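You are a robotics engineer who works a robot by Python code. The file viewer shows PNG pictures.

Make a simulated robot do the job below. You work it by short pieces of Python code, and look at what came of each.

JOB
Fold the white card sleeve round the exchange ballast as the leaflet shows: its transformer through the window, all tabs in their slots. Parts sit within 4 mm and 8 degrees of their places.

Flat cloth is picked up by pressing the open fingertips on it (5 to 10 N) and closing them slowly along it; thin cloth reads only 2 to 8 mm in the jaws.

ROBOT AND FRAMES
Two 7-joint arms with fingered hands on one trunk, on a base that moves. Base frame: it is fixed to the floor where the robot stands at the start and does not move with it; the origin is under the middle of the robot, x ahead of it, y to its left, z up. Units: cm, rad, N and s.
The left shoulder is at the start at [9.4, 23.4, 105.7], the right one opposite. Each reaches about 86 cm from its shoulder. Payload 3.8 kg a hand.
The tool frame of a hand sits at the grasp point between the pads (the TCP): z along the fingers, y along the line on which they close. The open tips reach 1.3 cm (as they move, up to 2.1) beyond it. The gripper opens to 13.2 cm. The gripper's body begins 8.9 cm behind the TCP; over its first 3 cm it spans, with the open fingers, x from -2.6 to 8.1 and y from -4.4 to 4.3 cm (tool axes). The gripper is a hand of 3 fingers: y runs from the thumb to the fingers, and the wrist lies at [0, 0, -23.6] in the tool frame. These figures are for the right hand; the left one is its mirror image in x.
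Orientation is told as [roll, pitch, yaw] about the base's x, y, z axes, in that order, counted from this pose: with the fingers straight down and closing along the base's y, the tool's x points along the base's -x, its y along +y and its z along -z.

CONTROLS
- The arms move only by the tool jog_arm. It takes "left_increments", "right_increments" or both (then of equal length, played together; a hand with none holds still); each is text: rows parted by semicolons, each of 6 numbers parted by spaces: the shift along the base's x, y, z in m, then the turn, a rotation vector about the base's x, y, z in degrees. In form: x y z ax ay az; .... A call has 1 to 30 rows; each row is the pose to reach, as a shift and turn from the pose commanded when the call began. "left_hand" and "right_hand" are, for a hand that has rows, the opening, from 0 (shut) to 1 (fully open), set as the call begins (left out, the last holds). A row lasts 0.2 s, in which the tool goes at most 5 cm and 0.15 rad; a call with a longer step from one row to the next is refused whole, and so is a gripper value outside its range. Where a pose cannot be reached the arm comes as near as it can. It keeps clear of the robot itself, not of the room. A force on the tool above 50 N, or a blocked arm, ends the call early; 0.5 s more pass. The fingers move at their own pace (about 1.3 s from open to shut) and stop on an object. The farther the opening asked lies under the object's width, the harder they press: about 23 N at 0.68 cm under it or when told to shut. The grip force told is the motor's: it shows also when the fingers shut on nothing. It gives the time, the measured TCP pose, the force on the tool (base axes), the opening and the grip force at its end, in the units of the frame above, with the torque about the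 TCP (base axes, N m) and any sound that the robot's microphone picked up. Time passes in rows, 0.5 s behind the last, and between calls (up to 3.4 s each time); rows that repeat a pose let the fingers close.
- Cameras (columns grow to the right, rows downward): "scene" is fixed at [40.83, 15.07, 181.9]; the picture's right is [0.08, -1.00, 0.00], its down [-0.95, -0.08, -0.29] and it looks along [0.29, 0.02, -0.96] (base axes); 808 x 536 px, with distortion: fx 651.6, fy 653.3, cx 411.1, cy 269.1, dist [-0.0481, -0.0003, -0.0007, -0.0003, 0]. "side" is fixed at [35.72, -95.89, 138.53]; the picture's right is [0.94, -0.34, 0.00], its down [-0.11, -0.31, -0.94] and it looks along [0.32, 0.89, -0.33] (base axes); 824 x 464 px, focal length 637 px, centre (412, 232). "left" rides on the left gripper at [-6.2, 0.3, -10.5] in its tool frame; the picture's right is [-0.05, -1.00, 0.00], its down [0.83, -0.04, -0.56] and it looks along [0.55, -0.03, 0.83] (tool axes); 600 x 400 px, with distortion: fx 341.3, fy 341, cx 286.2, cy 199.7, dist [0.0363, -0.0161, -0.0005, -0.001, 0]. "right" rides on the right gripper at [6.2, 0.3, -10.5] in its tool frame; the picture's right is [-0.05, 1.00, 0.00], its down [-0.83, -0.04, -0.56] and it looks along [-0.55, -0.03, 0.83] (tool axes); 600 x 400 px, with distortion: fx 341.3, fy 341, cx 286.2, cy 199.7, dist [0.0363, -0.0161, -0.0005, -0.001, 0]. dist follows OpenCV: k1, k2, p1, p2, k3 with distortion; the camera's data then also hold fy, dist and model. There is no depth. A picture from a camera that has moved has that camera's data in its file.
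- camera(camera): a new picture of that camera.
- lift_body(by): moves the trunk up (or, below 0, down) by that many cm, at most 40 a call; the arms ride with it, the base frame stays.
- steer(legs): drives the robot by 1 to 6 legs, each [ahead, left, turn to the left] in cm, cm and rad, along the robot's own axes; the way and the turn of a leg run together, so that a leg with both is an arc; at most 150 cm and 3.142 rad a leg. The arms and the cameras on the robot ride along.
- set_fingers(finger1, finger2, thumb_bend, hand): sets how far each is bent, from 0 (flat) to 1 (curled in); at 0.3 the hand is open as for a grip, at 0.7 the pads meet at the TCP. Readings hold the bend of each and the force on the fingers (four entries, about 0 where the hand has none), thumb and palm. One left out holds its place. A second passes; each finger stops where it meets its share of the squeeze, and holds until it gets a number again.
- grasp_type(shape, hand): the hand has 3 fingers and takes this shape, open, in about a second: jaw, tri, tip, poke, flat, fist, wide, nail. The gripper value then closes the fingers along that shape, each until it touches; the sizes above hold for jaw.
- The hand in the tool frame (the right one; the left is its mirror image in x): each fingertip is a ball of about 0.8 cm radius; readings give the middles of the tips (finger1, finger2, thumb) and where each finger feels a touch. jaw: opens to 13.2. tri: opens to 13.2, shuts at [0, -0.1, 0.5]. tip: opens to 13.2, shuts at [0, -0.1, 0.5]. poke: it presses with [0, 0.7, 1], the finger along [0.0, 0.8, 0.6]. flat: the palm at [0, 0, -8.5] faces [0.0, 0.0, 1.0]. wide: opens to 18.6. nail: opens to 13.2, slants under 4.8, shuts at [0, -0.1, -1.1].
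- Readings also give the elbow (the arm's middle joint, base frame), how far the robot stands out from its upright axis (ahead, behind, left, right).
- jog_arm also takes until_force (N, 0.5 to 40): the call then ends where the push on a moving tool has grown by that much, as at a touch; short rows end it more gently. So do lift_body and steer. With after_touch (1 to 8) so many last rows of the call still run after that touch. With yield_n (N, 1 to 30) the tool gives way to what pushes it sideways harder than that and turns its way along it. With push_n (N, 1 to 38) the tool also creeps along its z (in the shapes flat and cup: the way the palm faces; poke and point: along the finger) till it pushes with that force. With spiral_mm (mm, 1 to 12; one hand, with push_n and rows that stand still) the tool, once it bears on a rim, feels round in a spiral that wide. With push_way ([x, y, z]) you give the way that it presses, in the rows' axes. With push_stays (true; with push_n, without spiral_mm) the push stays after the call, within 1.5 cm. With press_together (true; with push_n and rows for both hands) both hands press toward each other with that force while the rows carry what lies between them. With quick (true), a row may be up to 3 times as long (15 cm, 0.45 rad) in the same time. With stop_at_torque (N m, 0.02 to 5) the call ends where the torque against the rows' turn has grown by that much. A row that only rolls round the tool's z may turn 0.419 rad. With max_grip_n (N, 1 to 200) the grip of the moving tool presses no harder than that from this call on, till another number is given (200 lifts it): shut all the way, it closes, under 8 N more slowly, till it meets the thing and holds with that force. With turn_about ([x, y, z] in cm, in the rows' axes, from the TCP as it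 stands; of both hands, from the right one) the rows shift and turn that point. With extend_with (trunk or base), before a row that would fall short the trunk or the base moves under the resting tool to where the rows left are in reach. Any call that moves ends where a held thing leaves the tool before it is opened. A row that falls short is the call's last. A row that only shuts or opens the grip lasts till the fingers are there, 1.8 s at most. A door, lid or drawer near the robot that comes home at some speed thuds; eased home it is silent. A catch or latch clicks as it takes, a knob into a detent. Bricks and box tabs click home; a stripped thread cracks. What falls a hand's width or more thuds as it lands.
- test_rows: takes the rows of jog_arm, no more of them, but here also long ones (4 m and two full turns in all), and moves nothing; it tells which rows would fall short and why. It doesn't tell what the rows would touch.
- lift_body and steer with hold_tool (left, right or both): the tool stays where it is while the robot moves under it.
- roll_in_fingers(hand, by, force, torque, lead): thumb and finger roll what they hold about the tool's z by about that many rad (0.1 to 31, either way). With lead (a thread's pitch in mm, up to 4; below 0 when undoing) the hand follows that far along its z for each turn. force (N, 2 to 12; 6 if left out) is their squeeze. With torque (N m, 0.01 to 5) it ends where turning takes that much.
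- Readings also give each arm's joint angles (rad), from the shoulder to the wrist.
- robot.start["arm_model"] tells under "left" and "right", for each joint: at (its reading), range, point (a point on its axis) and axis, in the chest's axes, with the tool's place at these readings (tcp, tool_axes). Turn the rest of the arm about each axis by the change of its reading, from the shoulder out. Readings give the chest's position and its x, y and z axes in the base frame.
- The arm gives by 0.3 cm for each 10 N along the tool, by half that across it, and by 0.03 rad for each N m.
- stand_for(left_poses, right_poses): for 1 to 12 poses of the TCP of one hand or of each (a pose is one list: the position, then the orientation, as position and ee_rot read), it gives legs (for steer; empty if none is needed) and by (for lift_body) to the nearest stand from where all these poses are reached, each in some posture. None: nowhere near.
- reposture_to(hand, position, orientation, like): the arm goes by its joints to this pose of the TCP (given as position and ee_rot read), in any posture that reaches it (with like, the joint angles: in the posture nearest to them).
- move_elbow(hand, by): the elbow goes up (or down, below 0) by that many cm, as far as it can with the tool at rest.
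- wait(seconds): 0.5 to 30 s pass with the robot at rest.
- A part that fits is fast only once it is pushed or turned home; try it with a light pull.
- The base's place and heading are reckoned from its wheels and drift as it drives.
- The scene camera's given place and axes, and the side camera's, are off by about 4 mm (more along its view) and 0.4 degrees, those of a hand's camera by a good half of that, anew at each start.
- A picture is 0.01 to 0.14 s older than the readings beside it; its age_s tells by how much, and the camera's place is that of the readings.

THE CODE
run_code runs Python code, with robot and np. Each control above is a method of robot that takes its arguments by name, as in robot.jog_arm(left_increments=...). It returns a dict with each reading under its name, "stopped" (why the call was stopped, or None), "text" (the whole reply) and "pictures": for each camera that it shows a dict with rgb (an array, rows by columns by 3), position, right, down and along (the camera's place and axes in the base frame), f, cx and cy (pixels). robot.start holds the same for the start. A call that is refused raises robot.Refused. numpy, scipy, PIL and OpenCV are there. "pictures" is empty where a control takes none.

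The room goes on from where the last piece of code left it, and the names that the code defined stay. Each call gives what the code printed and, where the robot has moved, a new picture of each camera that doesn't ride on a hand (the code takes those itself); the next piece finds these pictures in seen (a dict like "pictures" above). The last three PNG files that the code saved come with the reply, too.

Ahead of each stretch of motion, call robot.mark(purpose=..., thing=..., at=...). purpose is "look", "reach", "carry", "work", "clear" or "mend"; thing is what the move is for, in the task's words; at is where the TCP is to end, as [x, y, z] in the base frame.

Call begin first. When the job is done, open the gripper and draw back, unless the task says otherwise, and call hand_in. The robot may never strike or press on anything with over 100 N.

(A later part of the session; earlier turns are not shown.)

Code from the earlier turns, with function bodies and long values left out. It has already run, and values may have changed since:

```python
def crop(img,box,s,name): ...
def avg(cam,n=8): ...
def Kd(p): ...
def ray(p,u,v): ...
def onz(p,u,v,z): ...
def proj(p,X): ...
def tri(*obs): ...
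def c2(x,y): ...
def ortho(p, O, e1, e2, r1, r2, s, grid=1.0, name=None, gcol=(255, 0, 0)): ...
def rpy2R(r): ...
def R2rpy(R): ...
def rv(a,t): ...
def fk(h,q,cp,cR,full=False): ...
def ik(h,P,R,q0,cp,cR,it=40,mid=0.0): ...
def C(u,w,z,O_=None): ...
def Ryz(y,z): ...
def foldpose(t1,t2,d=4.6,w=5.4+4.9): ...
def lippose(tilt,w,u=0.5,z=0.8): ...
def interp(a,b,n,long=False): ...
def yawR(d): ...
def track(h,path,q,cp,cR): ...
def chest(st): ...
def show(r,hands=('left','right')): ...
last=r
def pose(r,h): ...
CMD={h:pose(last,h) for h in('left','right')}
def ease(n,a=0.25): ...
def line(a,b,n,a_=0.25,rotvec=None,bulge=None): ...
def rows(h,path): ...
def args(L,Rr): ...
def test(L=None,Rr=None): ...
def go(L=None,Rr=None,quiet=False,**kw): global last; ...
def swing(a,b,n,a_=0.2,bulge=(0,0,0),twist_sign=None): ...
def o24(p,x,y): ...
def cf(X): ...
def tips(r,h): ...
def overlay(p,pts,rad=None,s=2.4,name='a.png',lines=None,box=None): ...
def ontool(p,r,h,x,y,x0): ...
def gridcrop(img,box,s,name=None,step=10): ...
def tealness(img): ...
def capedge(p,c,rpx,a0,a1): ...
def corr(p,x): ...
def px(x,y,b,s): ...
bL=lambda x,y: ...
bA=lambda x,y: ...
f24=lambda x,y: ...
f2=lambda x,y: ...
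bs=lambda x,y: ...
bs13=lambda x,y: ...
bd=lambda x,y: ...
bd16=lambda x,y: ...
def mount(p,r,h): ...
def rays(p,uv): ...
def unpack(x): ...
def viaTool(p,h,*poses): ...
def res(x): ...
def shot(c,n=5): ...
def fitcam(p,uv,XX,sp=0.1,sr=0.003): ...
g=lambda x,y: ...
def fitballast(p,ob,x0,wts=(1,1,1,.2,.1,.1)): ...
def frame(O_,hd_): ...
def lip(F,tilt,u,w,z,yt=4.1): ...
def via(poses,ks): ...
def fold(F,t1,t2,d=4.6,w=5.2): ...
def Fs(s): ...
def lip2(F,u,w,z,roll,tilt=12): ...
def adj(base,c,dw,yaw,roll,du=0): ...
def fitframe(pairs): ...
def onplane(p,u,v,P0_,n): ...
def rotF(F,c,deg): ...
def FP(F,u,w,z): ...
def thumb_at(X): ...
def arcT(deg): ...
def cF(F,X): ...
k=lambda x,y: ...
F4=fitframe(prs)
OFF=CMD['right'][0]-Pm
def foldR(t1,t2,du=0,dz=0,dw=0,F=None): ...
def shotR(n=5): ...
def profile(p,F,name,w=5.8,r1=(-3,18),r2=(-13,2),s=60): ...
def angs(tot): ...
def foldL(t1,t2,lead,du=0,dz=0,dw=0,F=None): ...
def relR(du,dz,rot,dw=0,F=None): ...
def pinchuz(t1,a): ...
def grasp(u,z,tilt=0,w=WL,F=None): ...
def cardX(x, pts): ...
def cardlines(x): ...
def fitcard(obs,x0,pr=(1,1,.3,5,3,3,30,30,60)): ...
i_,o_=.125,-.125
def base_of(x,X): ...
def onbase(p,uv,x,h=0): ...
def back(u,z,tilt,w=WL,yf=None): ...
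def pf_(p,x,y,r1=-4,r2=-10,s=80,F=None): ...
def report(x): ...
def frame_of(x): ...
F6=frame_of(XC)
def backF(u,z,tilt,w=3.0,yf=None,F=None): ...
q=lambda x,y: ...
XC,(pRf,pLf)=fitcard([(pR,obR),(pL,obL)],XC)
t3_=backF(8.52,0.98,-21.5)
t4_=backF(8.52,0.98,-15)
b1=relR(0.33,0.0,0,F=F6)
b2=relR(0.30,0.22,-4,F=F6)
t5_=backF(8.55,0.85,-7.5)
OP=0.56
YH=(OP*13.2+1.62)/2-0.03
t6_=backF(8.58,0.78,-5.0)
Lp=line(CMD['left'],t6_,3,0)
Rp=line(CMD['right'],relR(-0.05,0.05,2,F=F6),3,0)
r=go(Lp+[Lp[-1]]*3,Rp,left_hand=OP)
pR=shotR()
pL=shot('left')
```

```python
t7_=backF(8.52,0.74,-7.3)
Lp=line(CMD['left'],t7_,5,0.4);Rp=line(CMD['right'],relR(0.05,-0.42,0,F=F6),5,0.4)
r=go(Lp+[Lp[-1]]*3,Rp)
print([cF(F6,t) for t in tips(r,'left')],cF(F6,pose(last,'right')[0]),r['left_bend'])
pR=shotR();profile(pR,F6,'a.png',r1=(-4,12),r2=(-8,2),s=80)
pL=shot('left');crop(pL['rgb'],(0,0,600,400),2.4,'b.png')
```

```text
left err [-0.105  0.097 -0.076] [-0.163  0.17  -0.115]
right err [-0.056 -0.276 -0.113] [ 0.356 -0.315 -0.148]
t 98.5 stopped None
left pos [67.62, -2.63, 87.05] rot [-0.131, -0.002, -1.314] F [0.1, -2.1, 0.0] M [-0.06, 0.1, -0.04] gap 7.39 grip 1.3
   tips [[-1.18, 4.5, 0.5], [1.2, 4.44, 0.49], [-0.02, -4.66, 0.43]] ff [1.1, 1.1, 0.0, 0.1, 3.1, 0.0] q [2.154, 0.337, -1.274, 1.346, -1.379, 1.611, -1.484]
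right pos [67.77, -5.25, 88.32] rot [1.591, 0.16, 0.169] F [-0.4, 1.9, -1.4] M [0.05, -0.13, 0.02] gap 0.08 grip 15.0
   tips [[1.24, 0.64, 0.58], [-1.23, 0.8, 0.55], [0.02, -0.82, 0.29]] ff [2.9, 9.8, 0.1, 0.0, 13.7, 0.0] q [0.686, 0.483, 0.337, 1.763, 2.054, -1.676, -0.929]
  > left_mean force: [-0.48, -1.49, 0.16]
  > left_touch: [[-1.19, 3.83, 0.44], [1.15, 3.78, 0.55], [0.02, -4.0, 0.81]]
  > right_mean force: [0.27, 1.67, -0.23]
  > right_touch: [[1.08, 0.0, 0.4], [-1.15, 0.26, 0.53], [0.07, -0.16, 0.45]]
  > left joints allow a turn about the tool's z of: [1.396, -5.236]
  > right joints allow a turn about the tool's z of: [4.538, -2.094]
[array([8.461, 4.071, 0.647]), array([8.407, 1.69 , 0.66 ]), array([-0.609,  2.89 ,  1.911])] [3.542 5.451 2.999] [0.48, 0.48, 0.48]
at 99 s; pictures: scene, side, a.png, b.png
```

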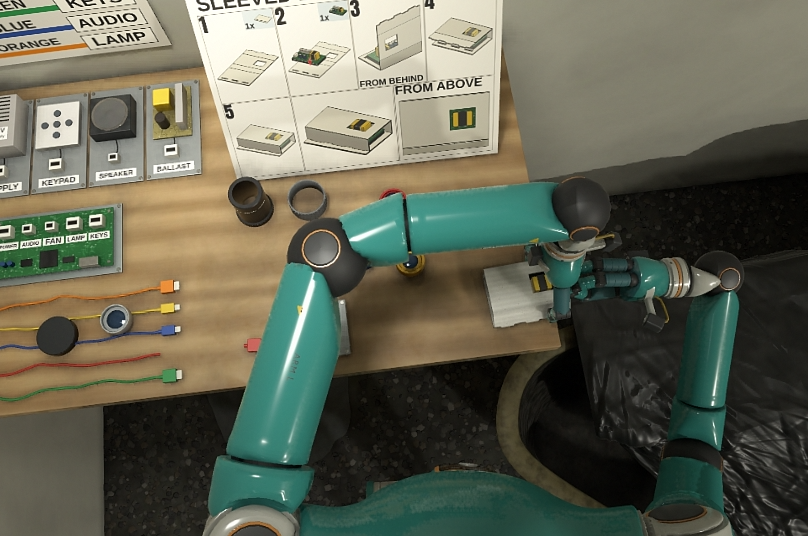

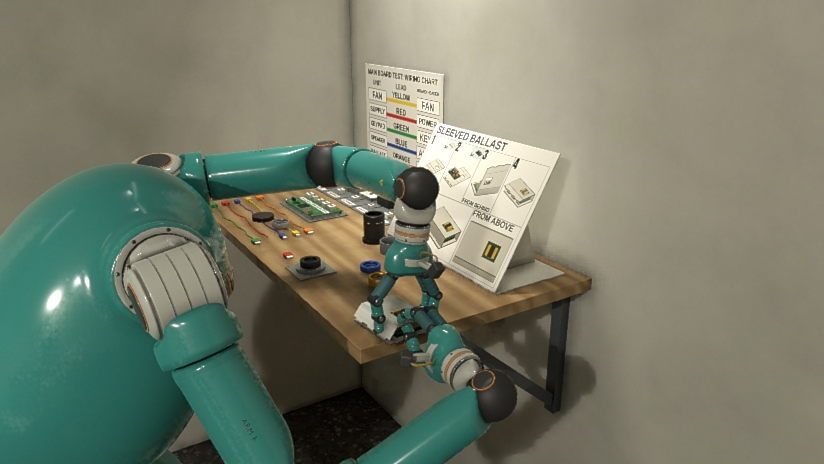

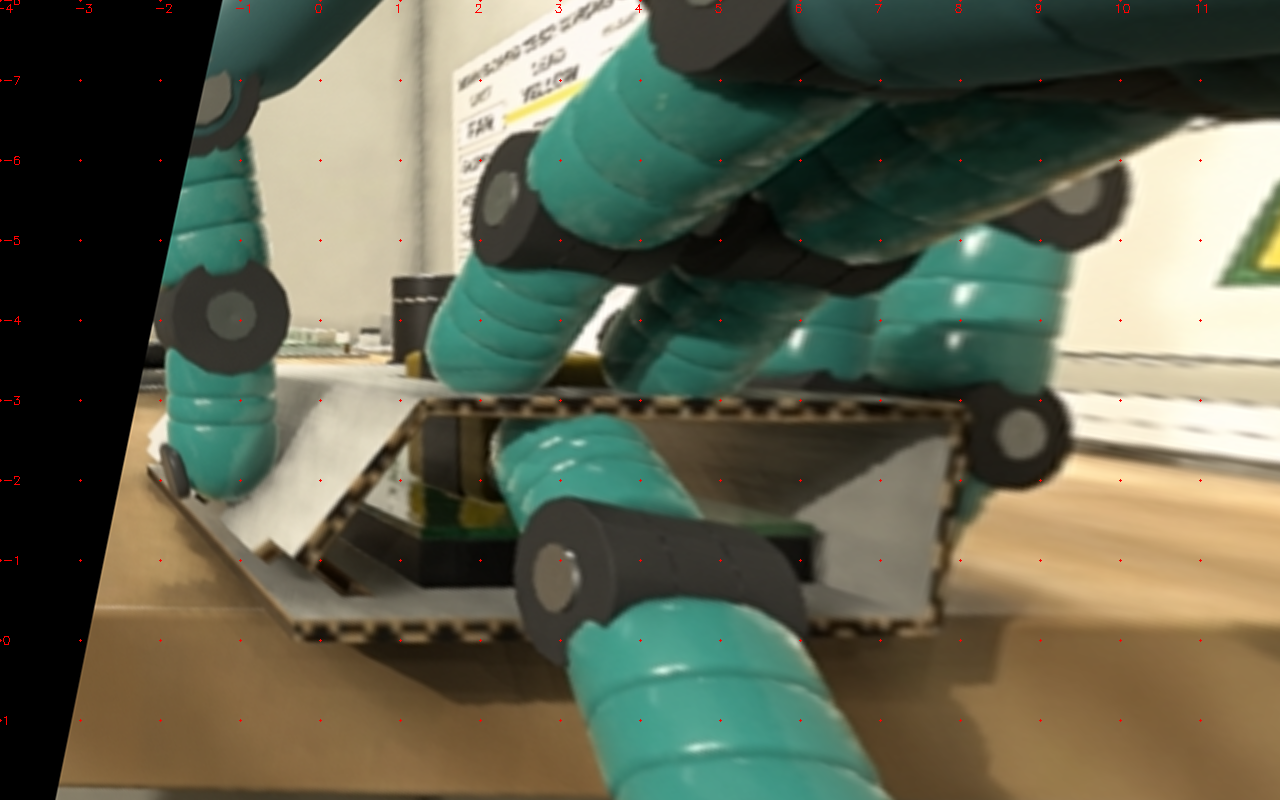

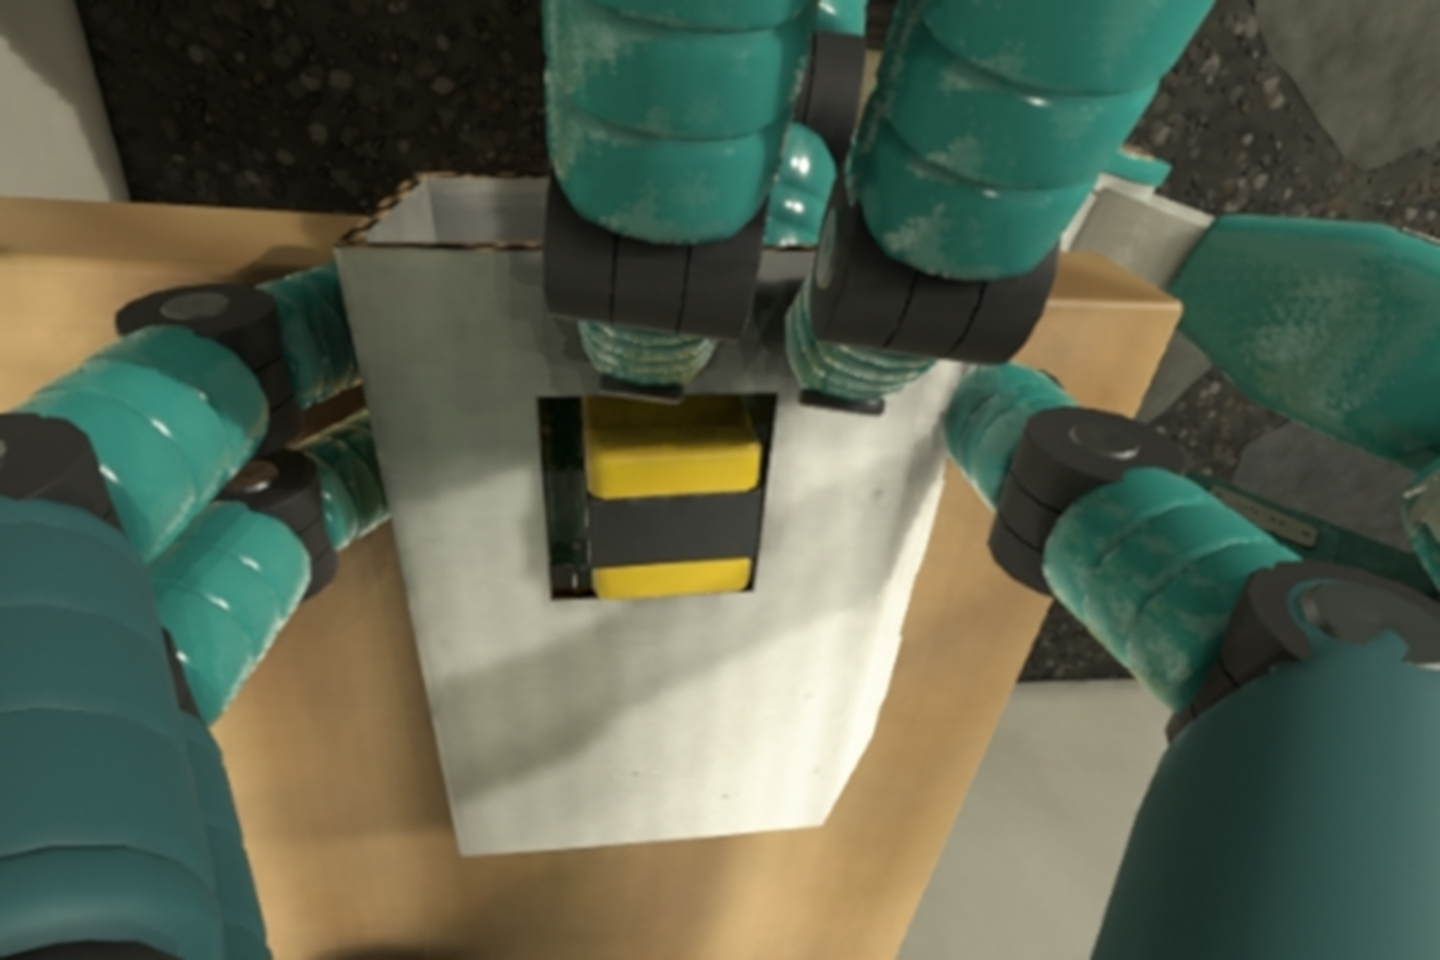

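```python
pR=shotR();pL=shot('left')
crop(pR['rgb'].astype(np.uint8),(0,0,600,400),2,'r.png')
crop(pL['rgb'].astype(np.uint8),(0,0,600,400),2,'l.png')
profile(pR,F6,'a.png',r1=(-4,12),r2=(-8,2),s=80)
print(F6, CMD, OFF, OP, YH)
```

```text
(array([62.951, -0.887, 85.321]), array([0.967, 0.256, 0.   ]), array([ 0.256, -0.967,  0.   ])) {'left': (array([67.725, -2.727, 87.126]), array([[-0.256,  0.959, -0.123],
       [ 0.967,  0.254, -0.033],
       [ 0.   , -0.127, -0.992]])), 'right': (array([67.826, -4.974, 88.433]), array([[-0.972,  0.166, -0.167],
       [-0.168,  0.013,  0.986],
       [ 0.166,  0.986,  0.015]]))} [0.032 0.336 0.156] 0.56 4.476
at 99 s; pictures: r.png, l.png, a.png
```

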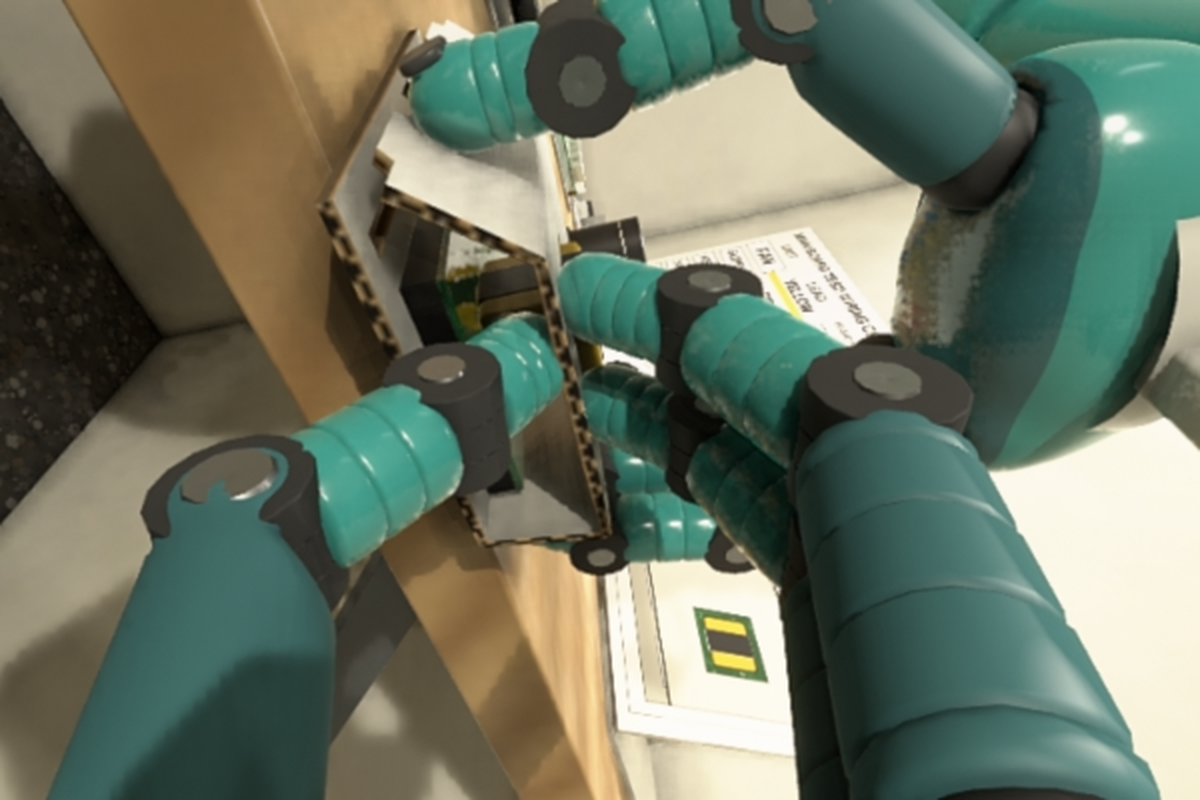

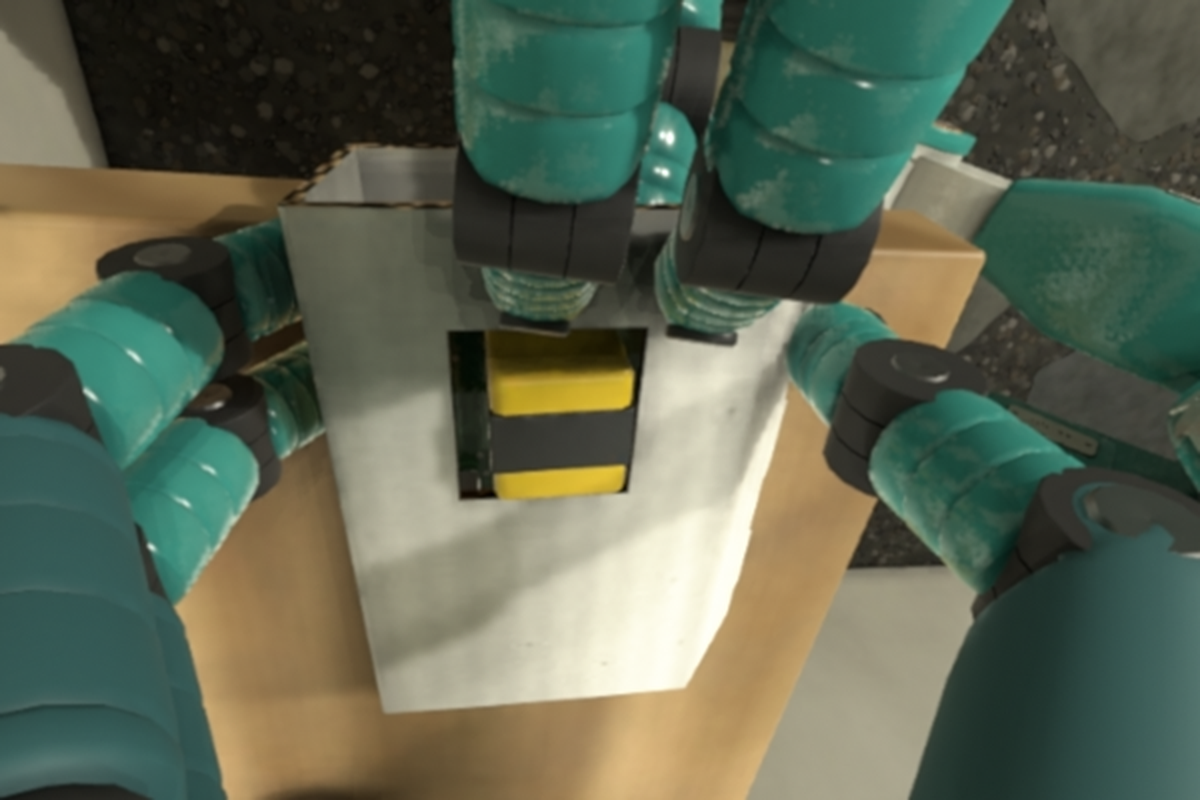

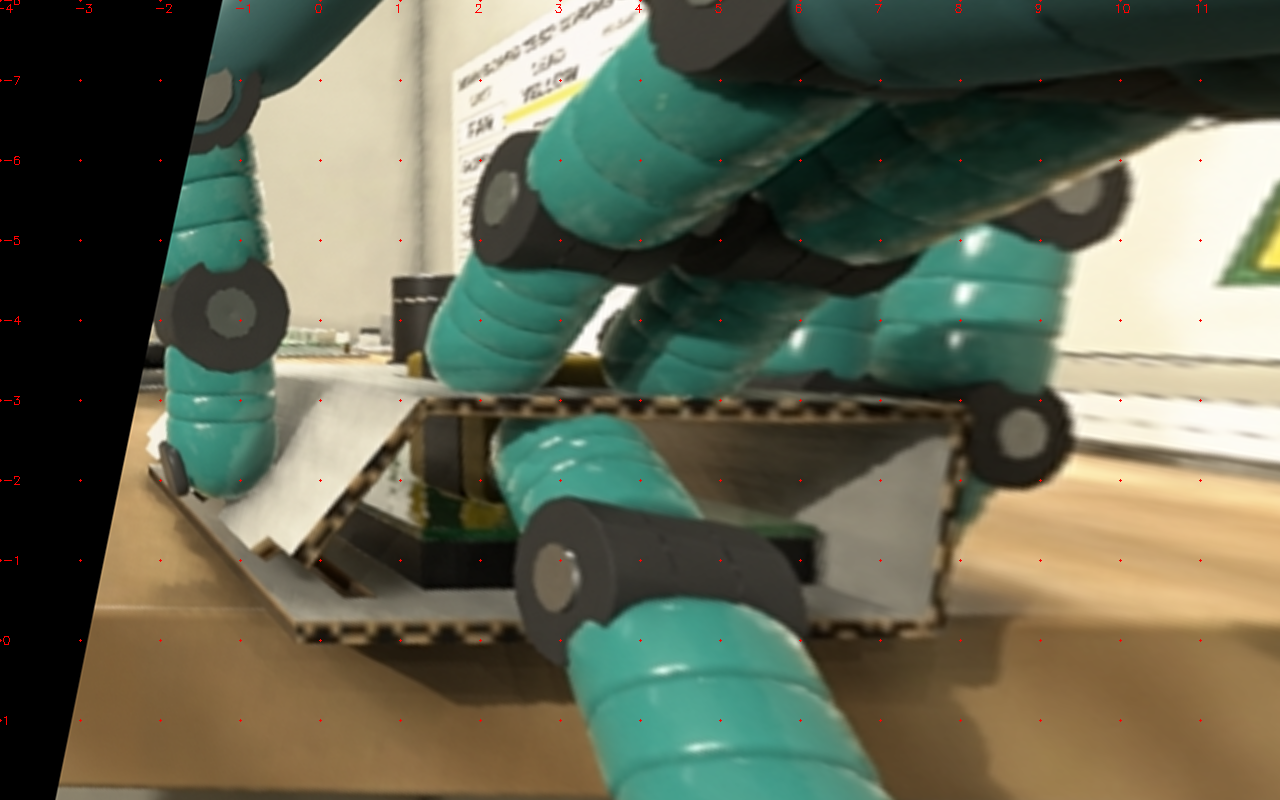

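```python
tL=backF(8.95,0.76,-7.3)
robot.mark(purpose="work",thing="white card sleeve (tab wall)",at=[float(x) for x in tL[0]])
r=go(line(CMD['left'],tL,4)+[tL],None)
print([cF(F6,t).round(2) for t in tips(r,'left')], r['right_force'], r['right_moment'], r['right_finger forces'])
pR=shotR();pL=shot('left')
profile(pR,F6,'a.png',r1=(-4,12),r2=(-8,2),s=80)
crop(pL['rgb'].astype(np.uint8),(100,30,500,380),2.5,'l.png')
```

```text
left err [-0.101  0.087 -0.186] [-0.11   0.421 -0.229]
t 100.0 stopped None
left pos [68.04, -2.53, 86.96] rot [-0.135, 0.0, -1.316] F [-2.6, -0.5, -0.4] M [-0.04, 0.08, -0.07] gap 7.48 grip 3.6
   tips [[-1.18, 4.5, 0.5], [1.2, 4.44, 0.49], [0.0, -4.81, 0.35]] ff [0.6, 1.1, 0.0, 0.1, 4.7, 0.2] q [2.154, 0.335, -1.272, 1.328, -1.375, 1.616, -1.501]
  > left_touch: [[-1.11, 3.82, 0.49], [1.27, 3.83, 0.67], [0.04, -4.24, 0.72]]
  > right_touch: [[1.14, 0.0, 0.51], [-1.12, 0.26, 0.52], [0.14, -0.18, 0.26]]
  > left joints allow a turn about the tool's z of: [1.396, -5.236]
[array([8.89, 4.09, 0.54]), array([8.84, 1.71, 0.56]), array([-0.31,  2.87,  1.94])] [3.1, 0.7, -0.7] [0.02, -0.08, 0.0] [3.1, 9.4, 0.0, 0.0, 13.5, 0.0]
at 100 s; pictures: scene, side, a.png, l.png
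```

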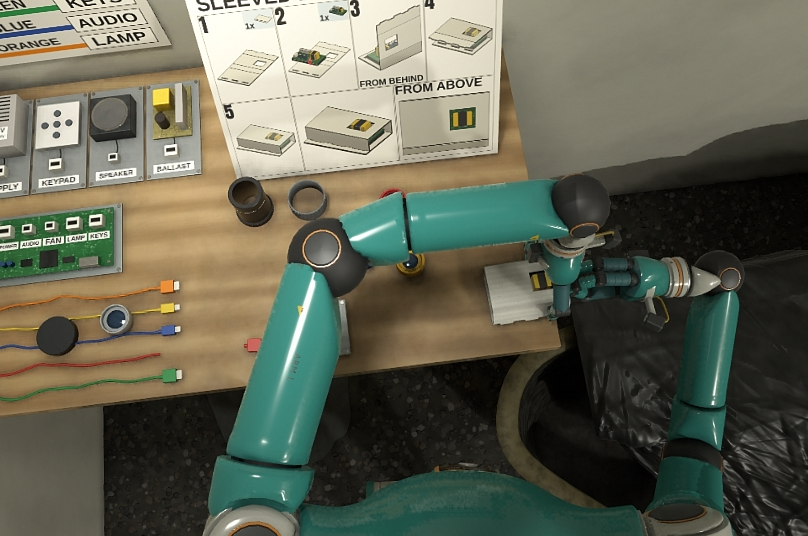

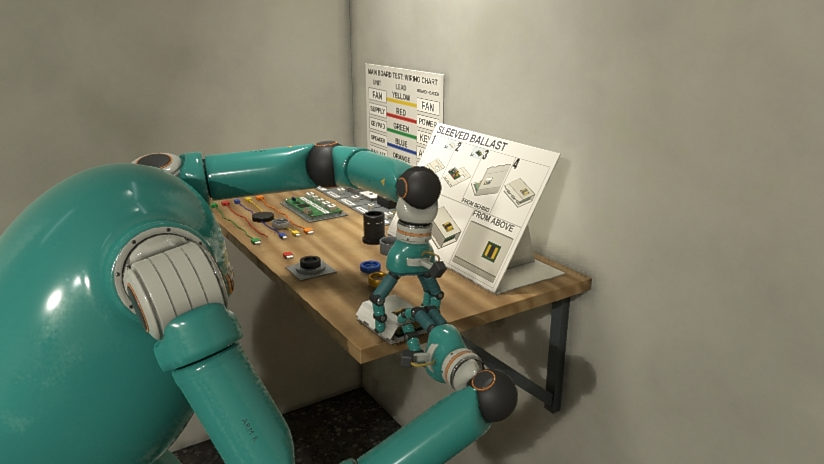

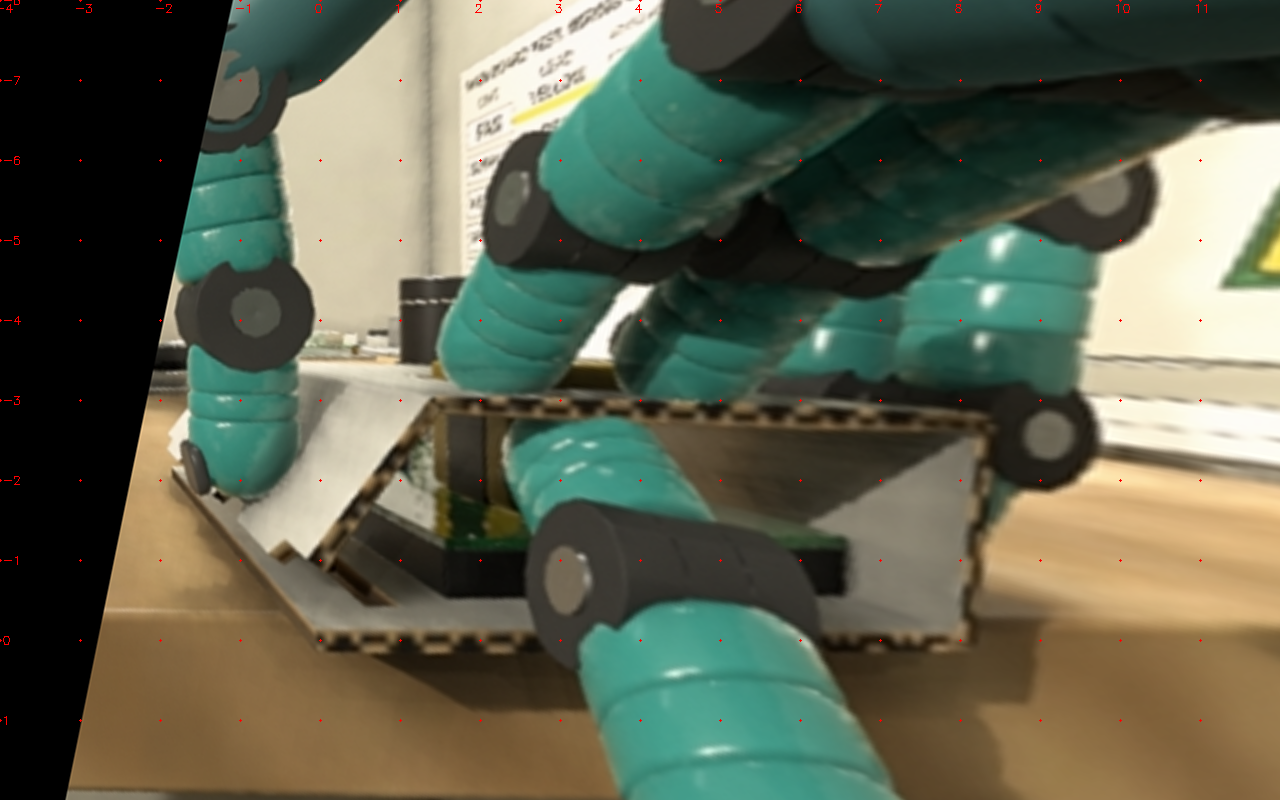

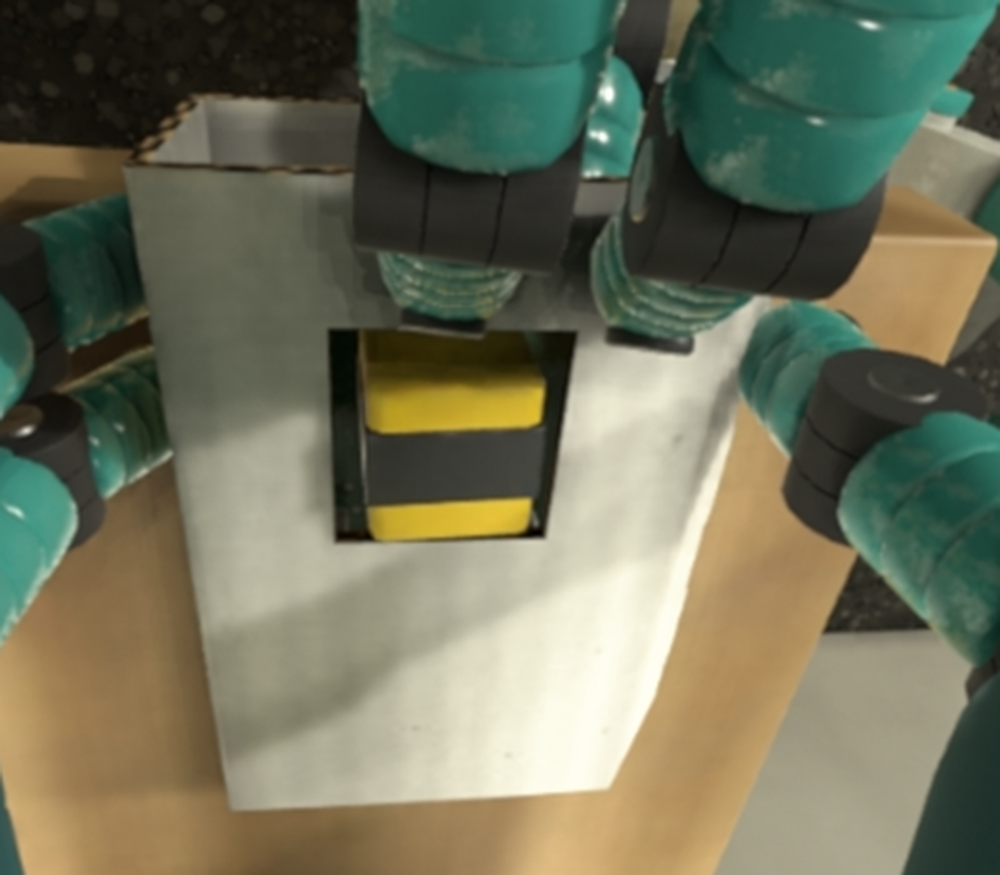

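```python
def closeL(op,u,z,tilt=-7.3,n=3,**kw):
    global OP,YH
    OP=op;YH=(OP*13.2+1.62)/2-0.03
    t=backF(u,z,tilt,yf=YH)
    r=go(line(CMD['left'],t,n)+[t],None,left_hand=op,quiet=True,**kw)
    print('t',r['clock'],r['stopped'],[cF(F6,x).round(2) for x in tips(r,'left')],'L',r['left_force'],r['left_finger forces'],'R',r['right_force'],r['right_moment'],r['right_finger forces'],[l for l in r['text'].split('\n') if 'sound' in l.lower() or 'click' in l.lower()])
    return r
r=closeL(0.535,9.02,0.86)
if r['left_finger forces'][4]<8 and not r['stopped']:
    r=closeL(0.51,9.02,0.86)
pR=shotR();pL=shot('left')
profile(pR,F6,'a.png',r1=(-4,12),r2=(-8,2),s=80)
crop(pL['rgb'].astype(np.uint8),(100,30,500,380),2.5,'l.png')
crop(pR['rgb'].astype(np.uint8),(140,0,340,200),5,'r.png')
```

```text
t 101.3 None [array([8.72, 4.11, 0.77]), array([8.68, 1.71, 0.67]), array([0.34, 2.87, 1.99])] L [-2.1, 0.1, 0.1] [0.1, 0.4, 0.0, 0.0, 2.8, 0.1] R [1.6, -0.1, 1.8] [0.06, -0.04, 0.01] [4.9, 9.2, 0.0, 0.0, 12.7, 0.0] []
t 102.7 None [array([8.78, 4.25, 0.8 ]), array([8.81, 1.82, 0.78]), array([0.62, 2.94, 2.05])] L [-1.2, -0.2, 0.1] [1.1, 1.3, 0.0, 0.0, 3.7, 0.1] R [1.6, 0.1, 1.3] [0.03, -0.03, -0.02] [5.3, 9.5, 0.0, 0.1, 12.8, 0.0] []
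at 103 s; pictures: scene, side, a.png, l.png, r.png
```

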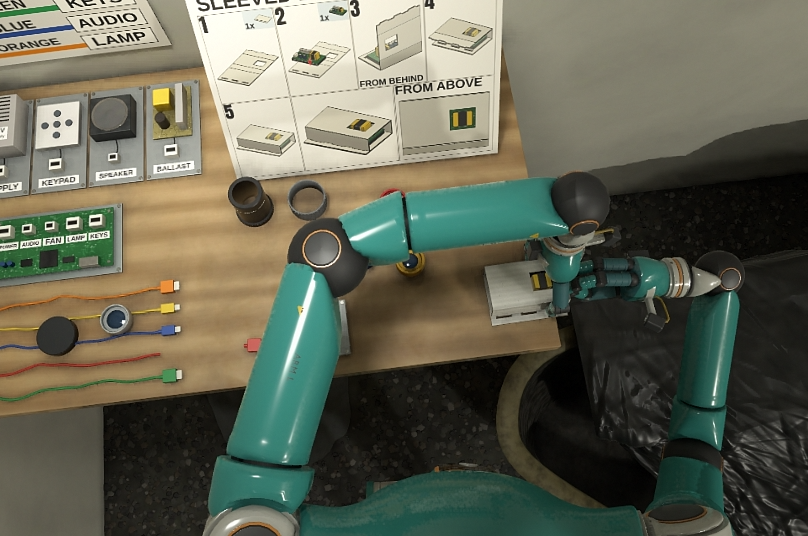

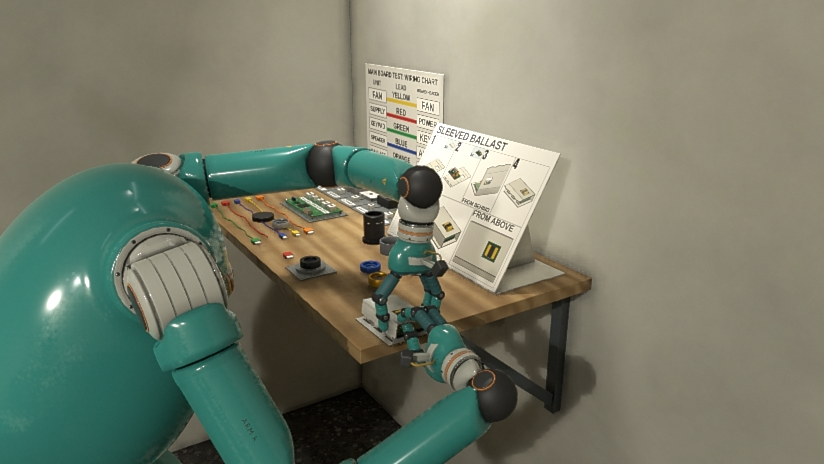

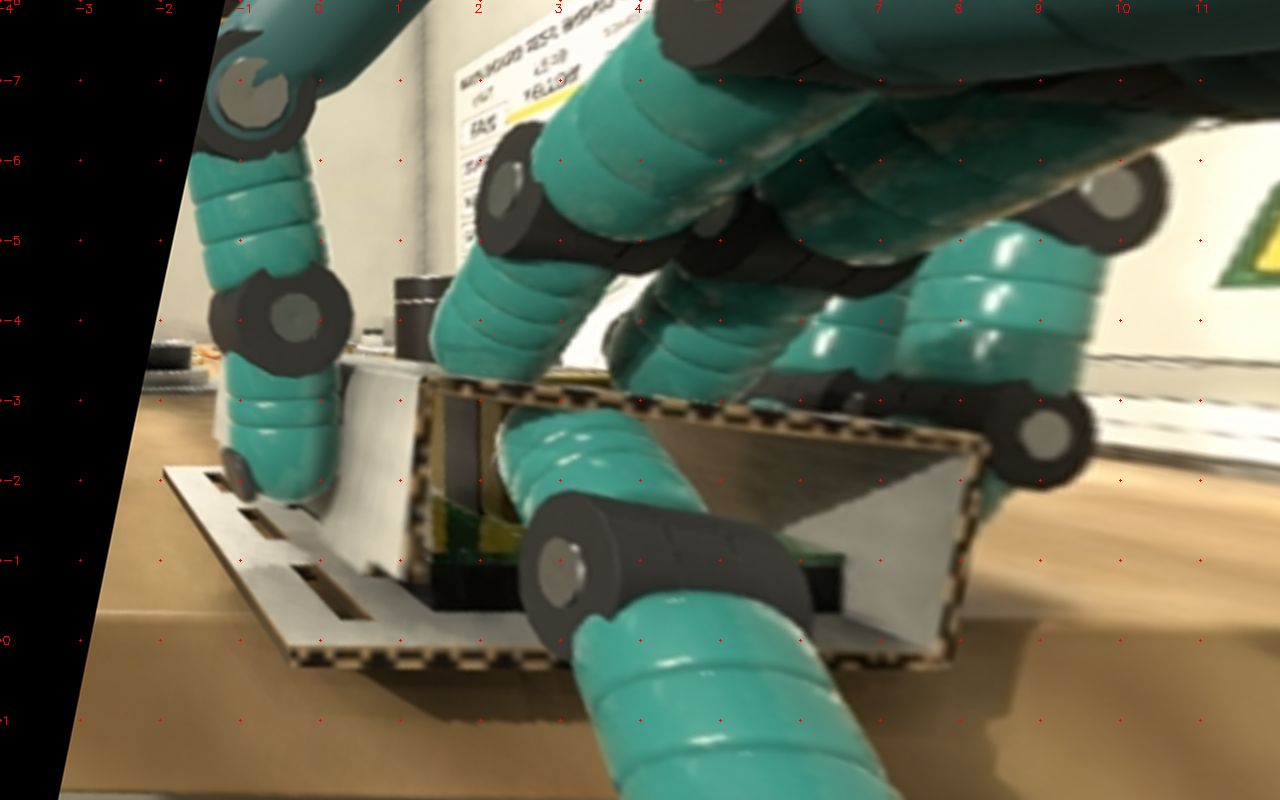

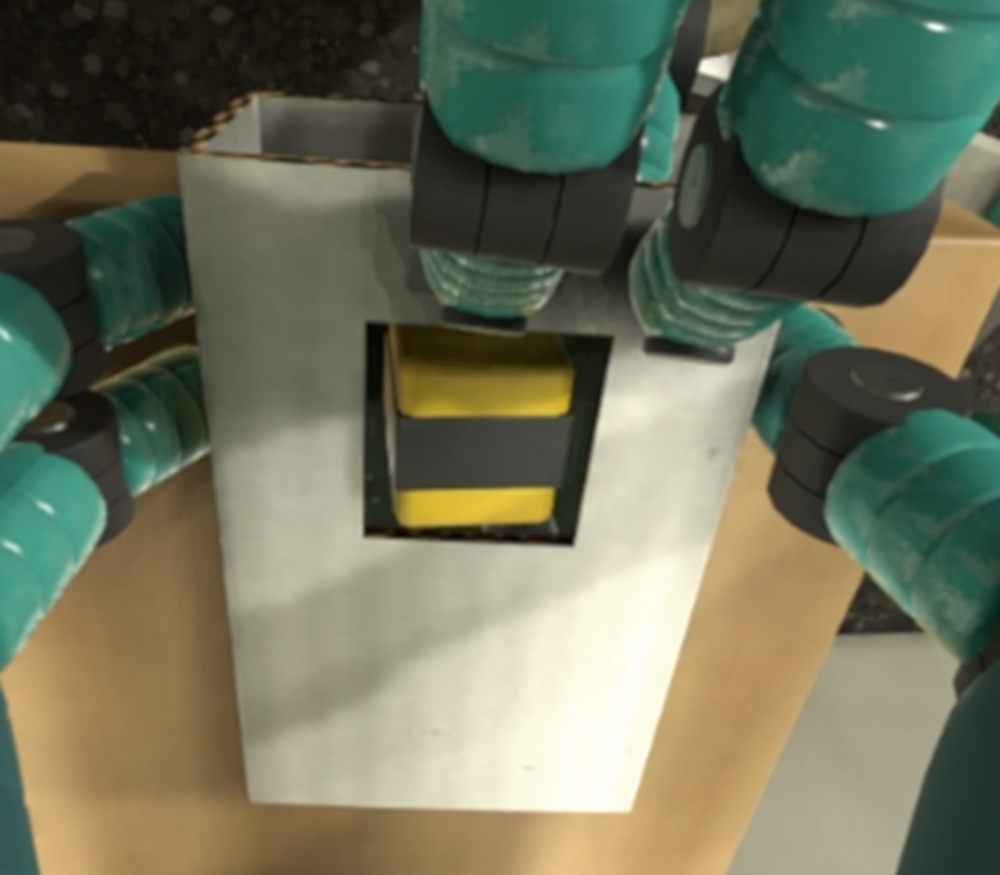

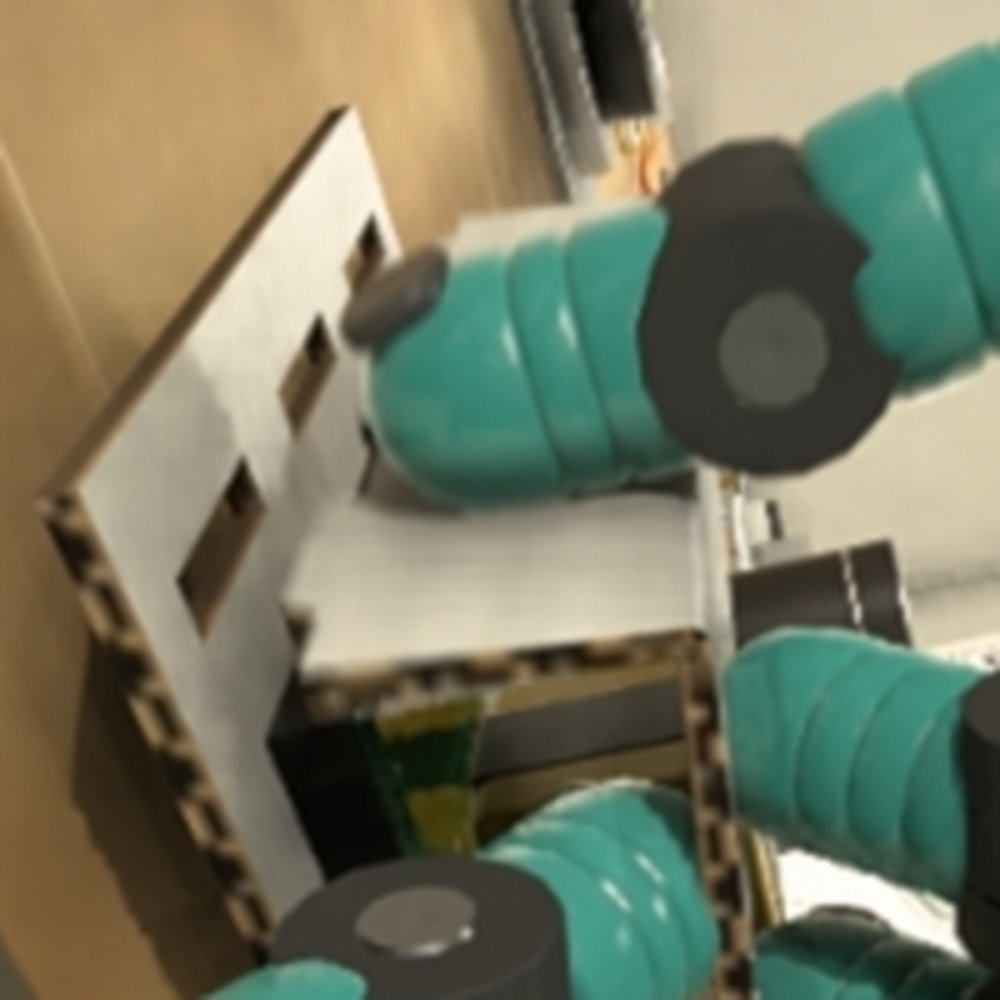

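```python
def both(op,u,z,tilt,du,dz,rot,n=5,dw=0,w=3.0,**kw):
    global OP,YH
    if op is not None and op!=OP:
        OP=op;YH=(OP*13.2+1.62)/2-0.03;kw['left_hand']=op
    t=backF(u,z,tilt,w=w,yf=YH);tr=relR(du,dz,rot,dw,F=F6)
    r=go(line(CMD['left'],t,n)+[t],line(CMD['right'],tr,n)+[tr],quiet=True,**kw)
    print('t',r['clock'],r['stopped'],[cF(F6,x).round(2) for x in tips(r,'left')],'L',r['left_force'],r['left_finger forces'],'R',cF(F6,np.array(r['right_position'])).round(2),r['right_force'],r['right_moment'],r['right_finger forces'],[l for l in r['text'].split('\n') if 'sound' in l.lower() or 'click' in l.lower()])
    return r
def views():
    global pR,pL
    pR=shotR();pL=shot('left')
    profile(pR,F6,'a.png',r1=(-3,10),r2=(-5,1.5),s=100)
    crop(pL['rgb'].astype(np.uint8),(100,30,500,380),2.5,'l.png')
    crop(pR['rgb'].astype(np.uint8),(140,0,340,200),5,'r.png')
robot.mark(purpose="work",thing="white card sleeve (tabs into slots)",at=[float(x) for x in relR(-0.3,-0.45,9,F=F6)[0]])
r=both(0.535,9.09,0.84,-4.8,-0.30,-0.18,4)
views()
```

```text
t 104.8 None [array([8.83, 4.09, 0.85]), array([8.91, 1.72, 0.77]), array([-0.01,  2.96,  1.86])] L [-3.3, 0.5, 0.3] [0.0, 0.1, 0.0, 0.1, 3.0, 0.0] R [3.47 5.57 2.84] [3.0, 0.3, -1.9] [-0.04, -0.01, -0.03] [5.7, 8.1, 0.0, 0.0, 14.6, 0.1] []
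at 105 s; pictures: scene, side, a.png, l.png, r.png
```

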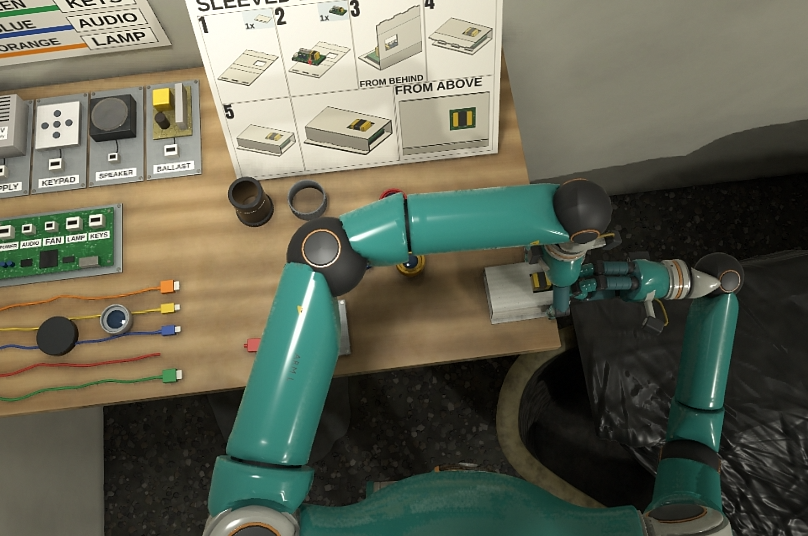

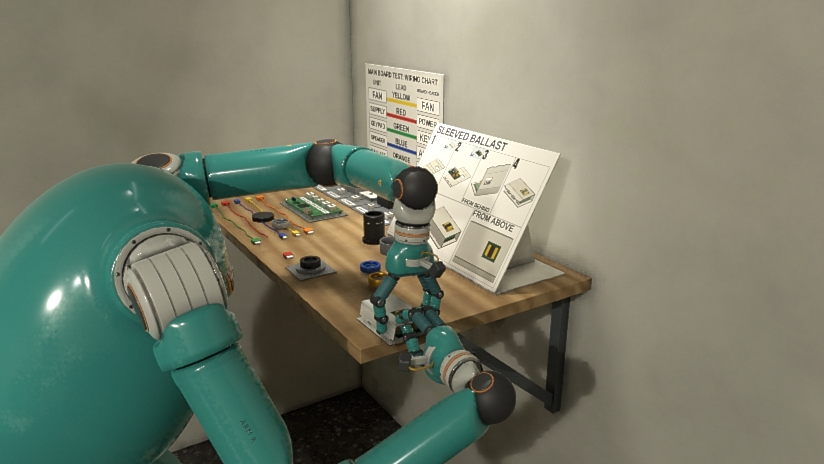

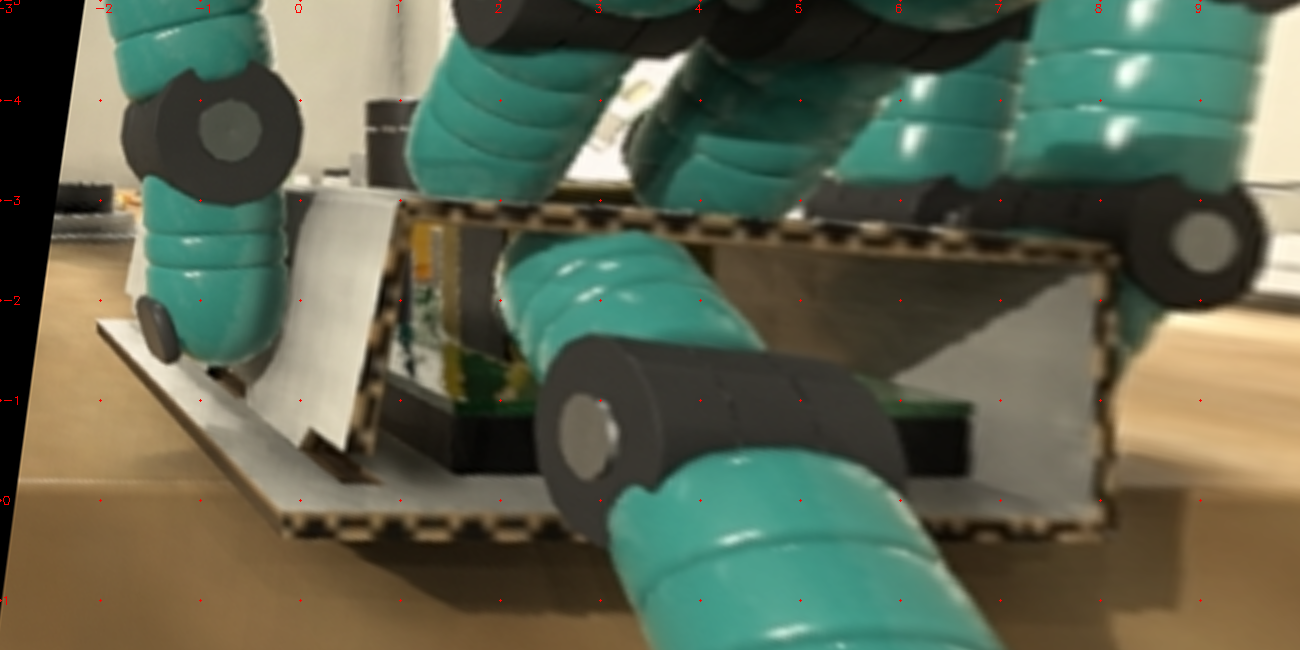

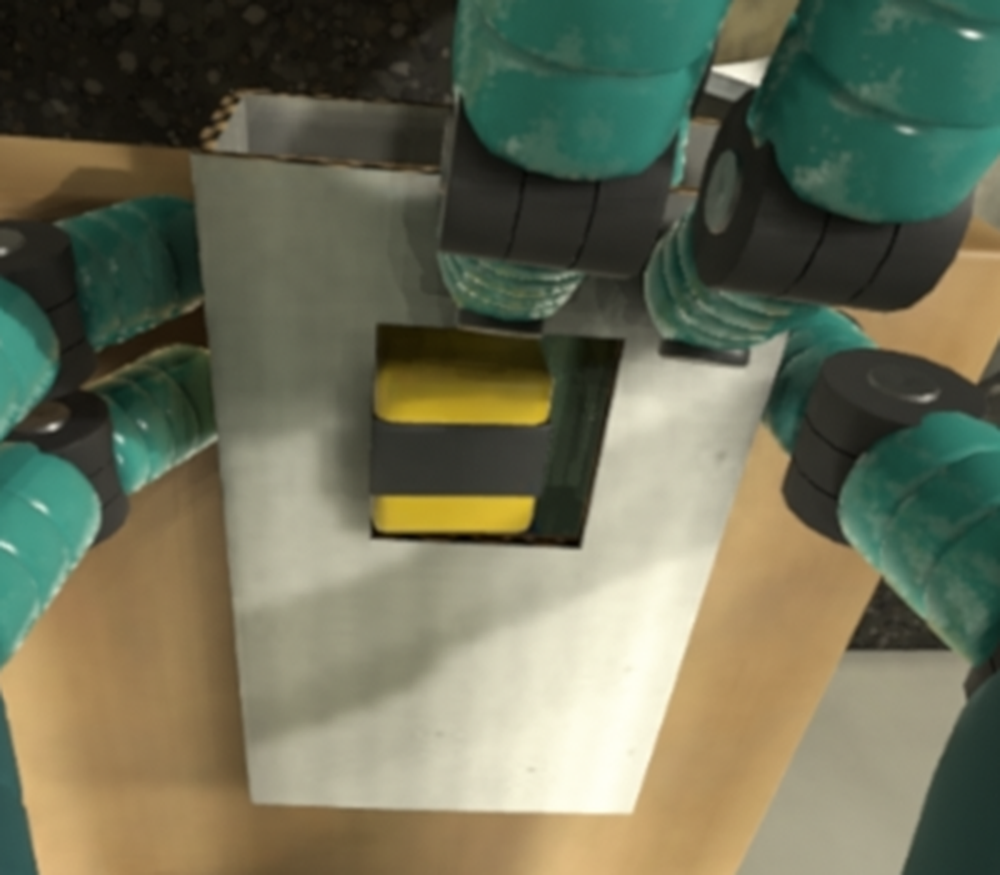

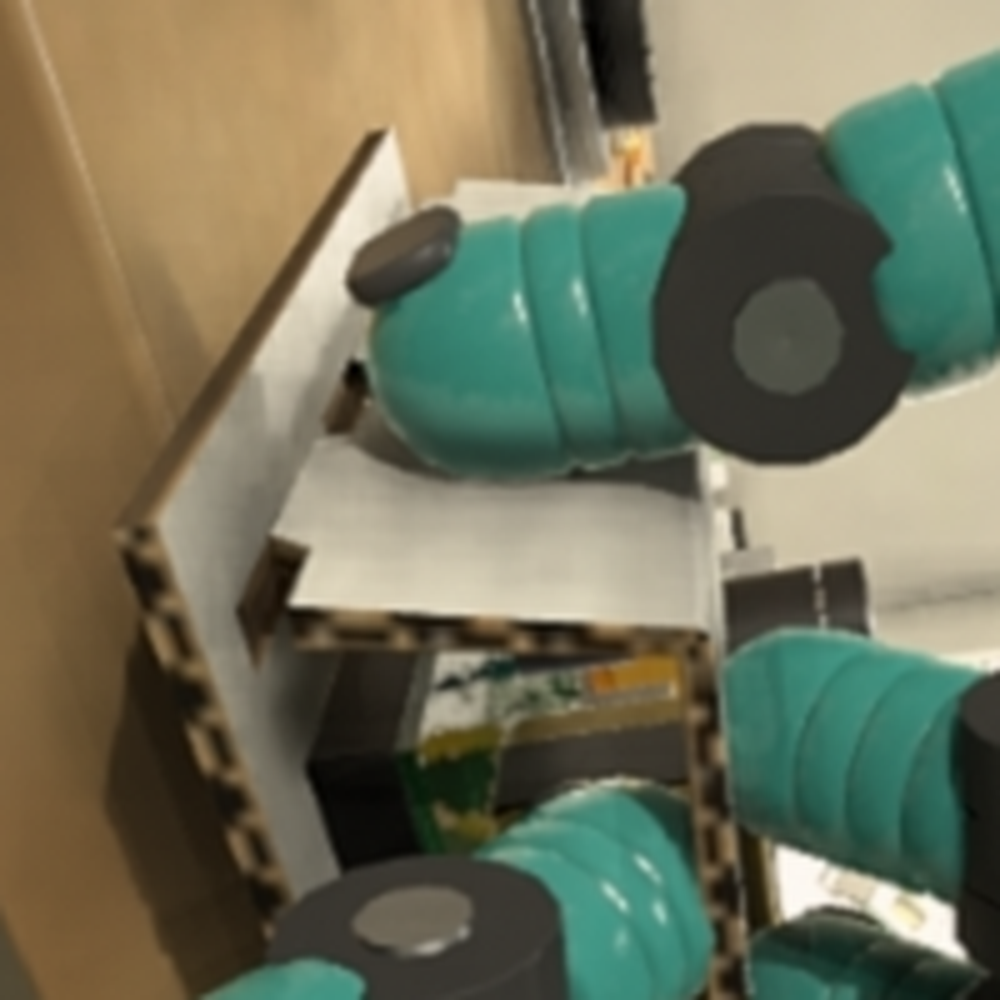

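```python
print(XC,i_,o_,F4)
crop(pL['rgb'].astype(np.uint8),(220,130,380,270),7,'l.png')
crop(pR['rgb'].astype(np.uint8),(200,150,340,300),7,'r.png')
```

```text
[ 0.096  0.05  -0.101  5.304 -0.153 -0.025 98.758 72.578  0.352] 0.125 -0.125 (array([63.088, -0.373, 85.321]), array([0.986, 0.166, 0.   ]), array([ 0.166, -0.986,  0.   ]))
at 105 s; pictures: l.png, r.png
```

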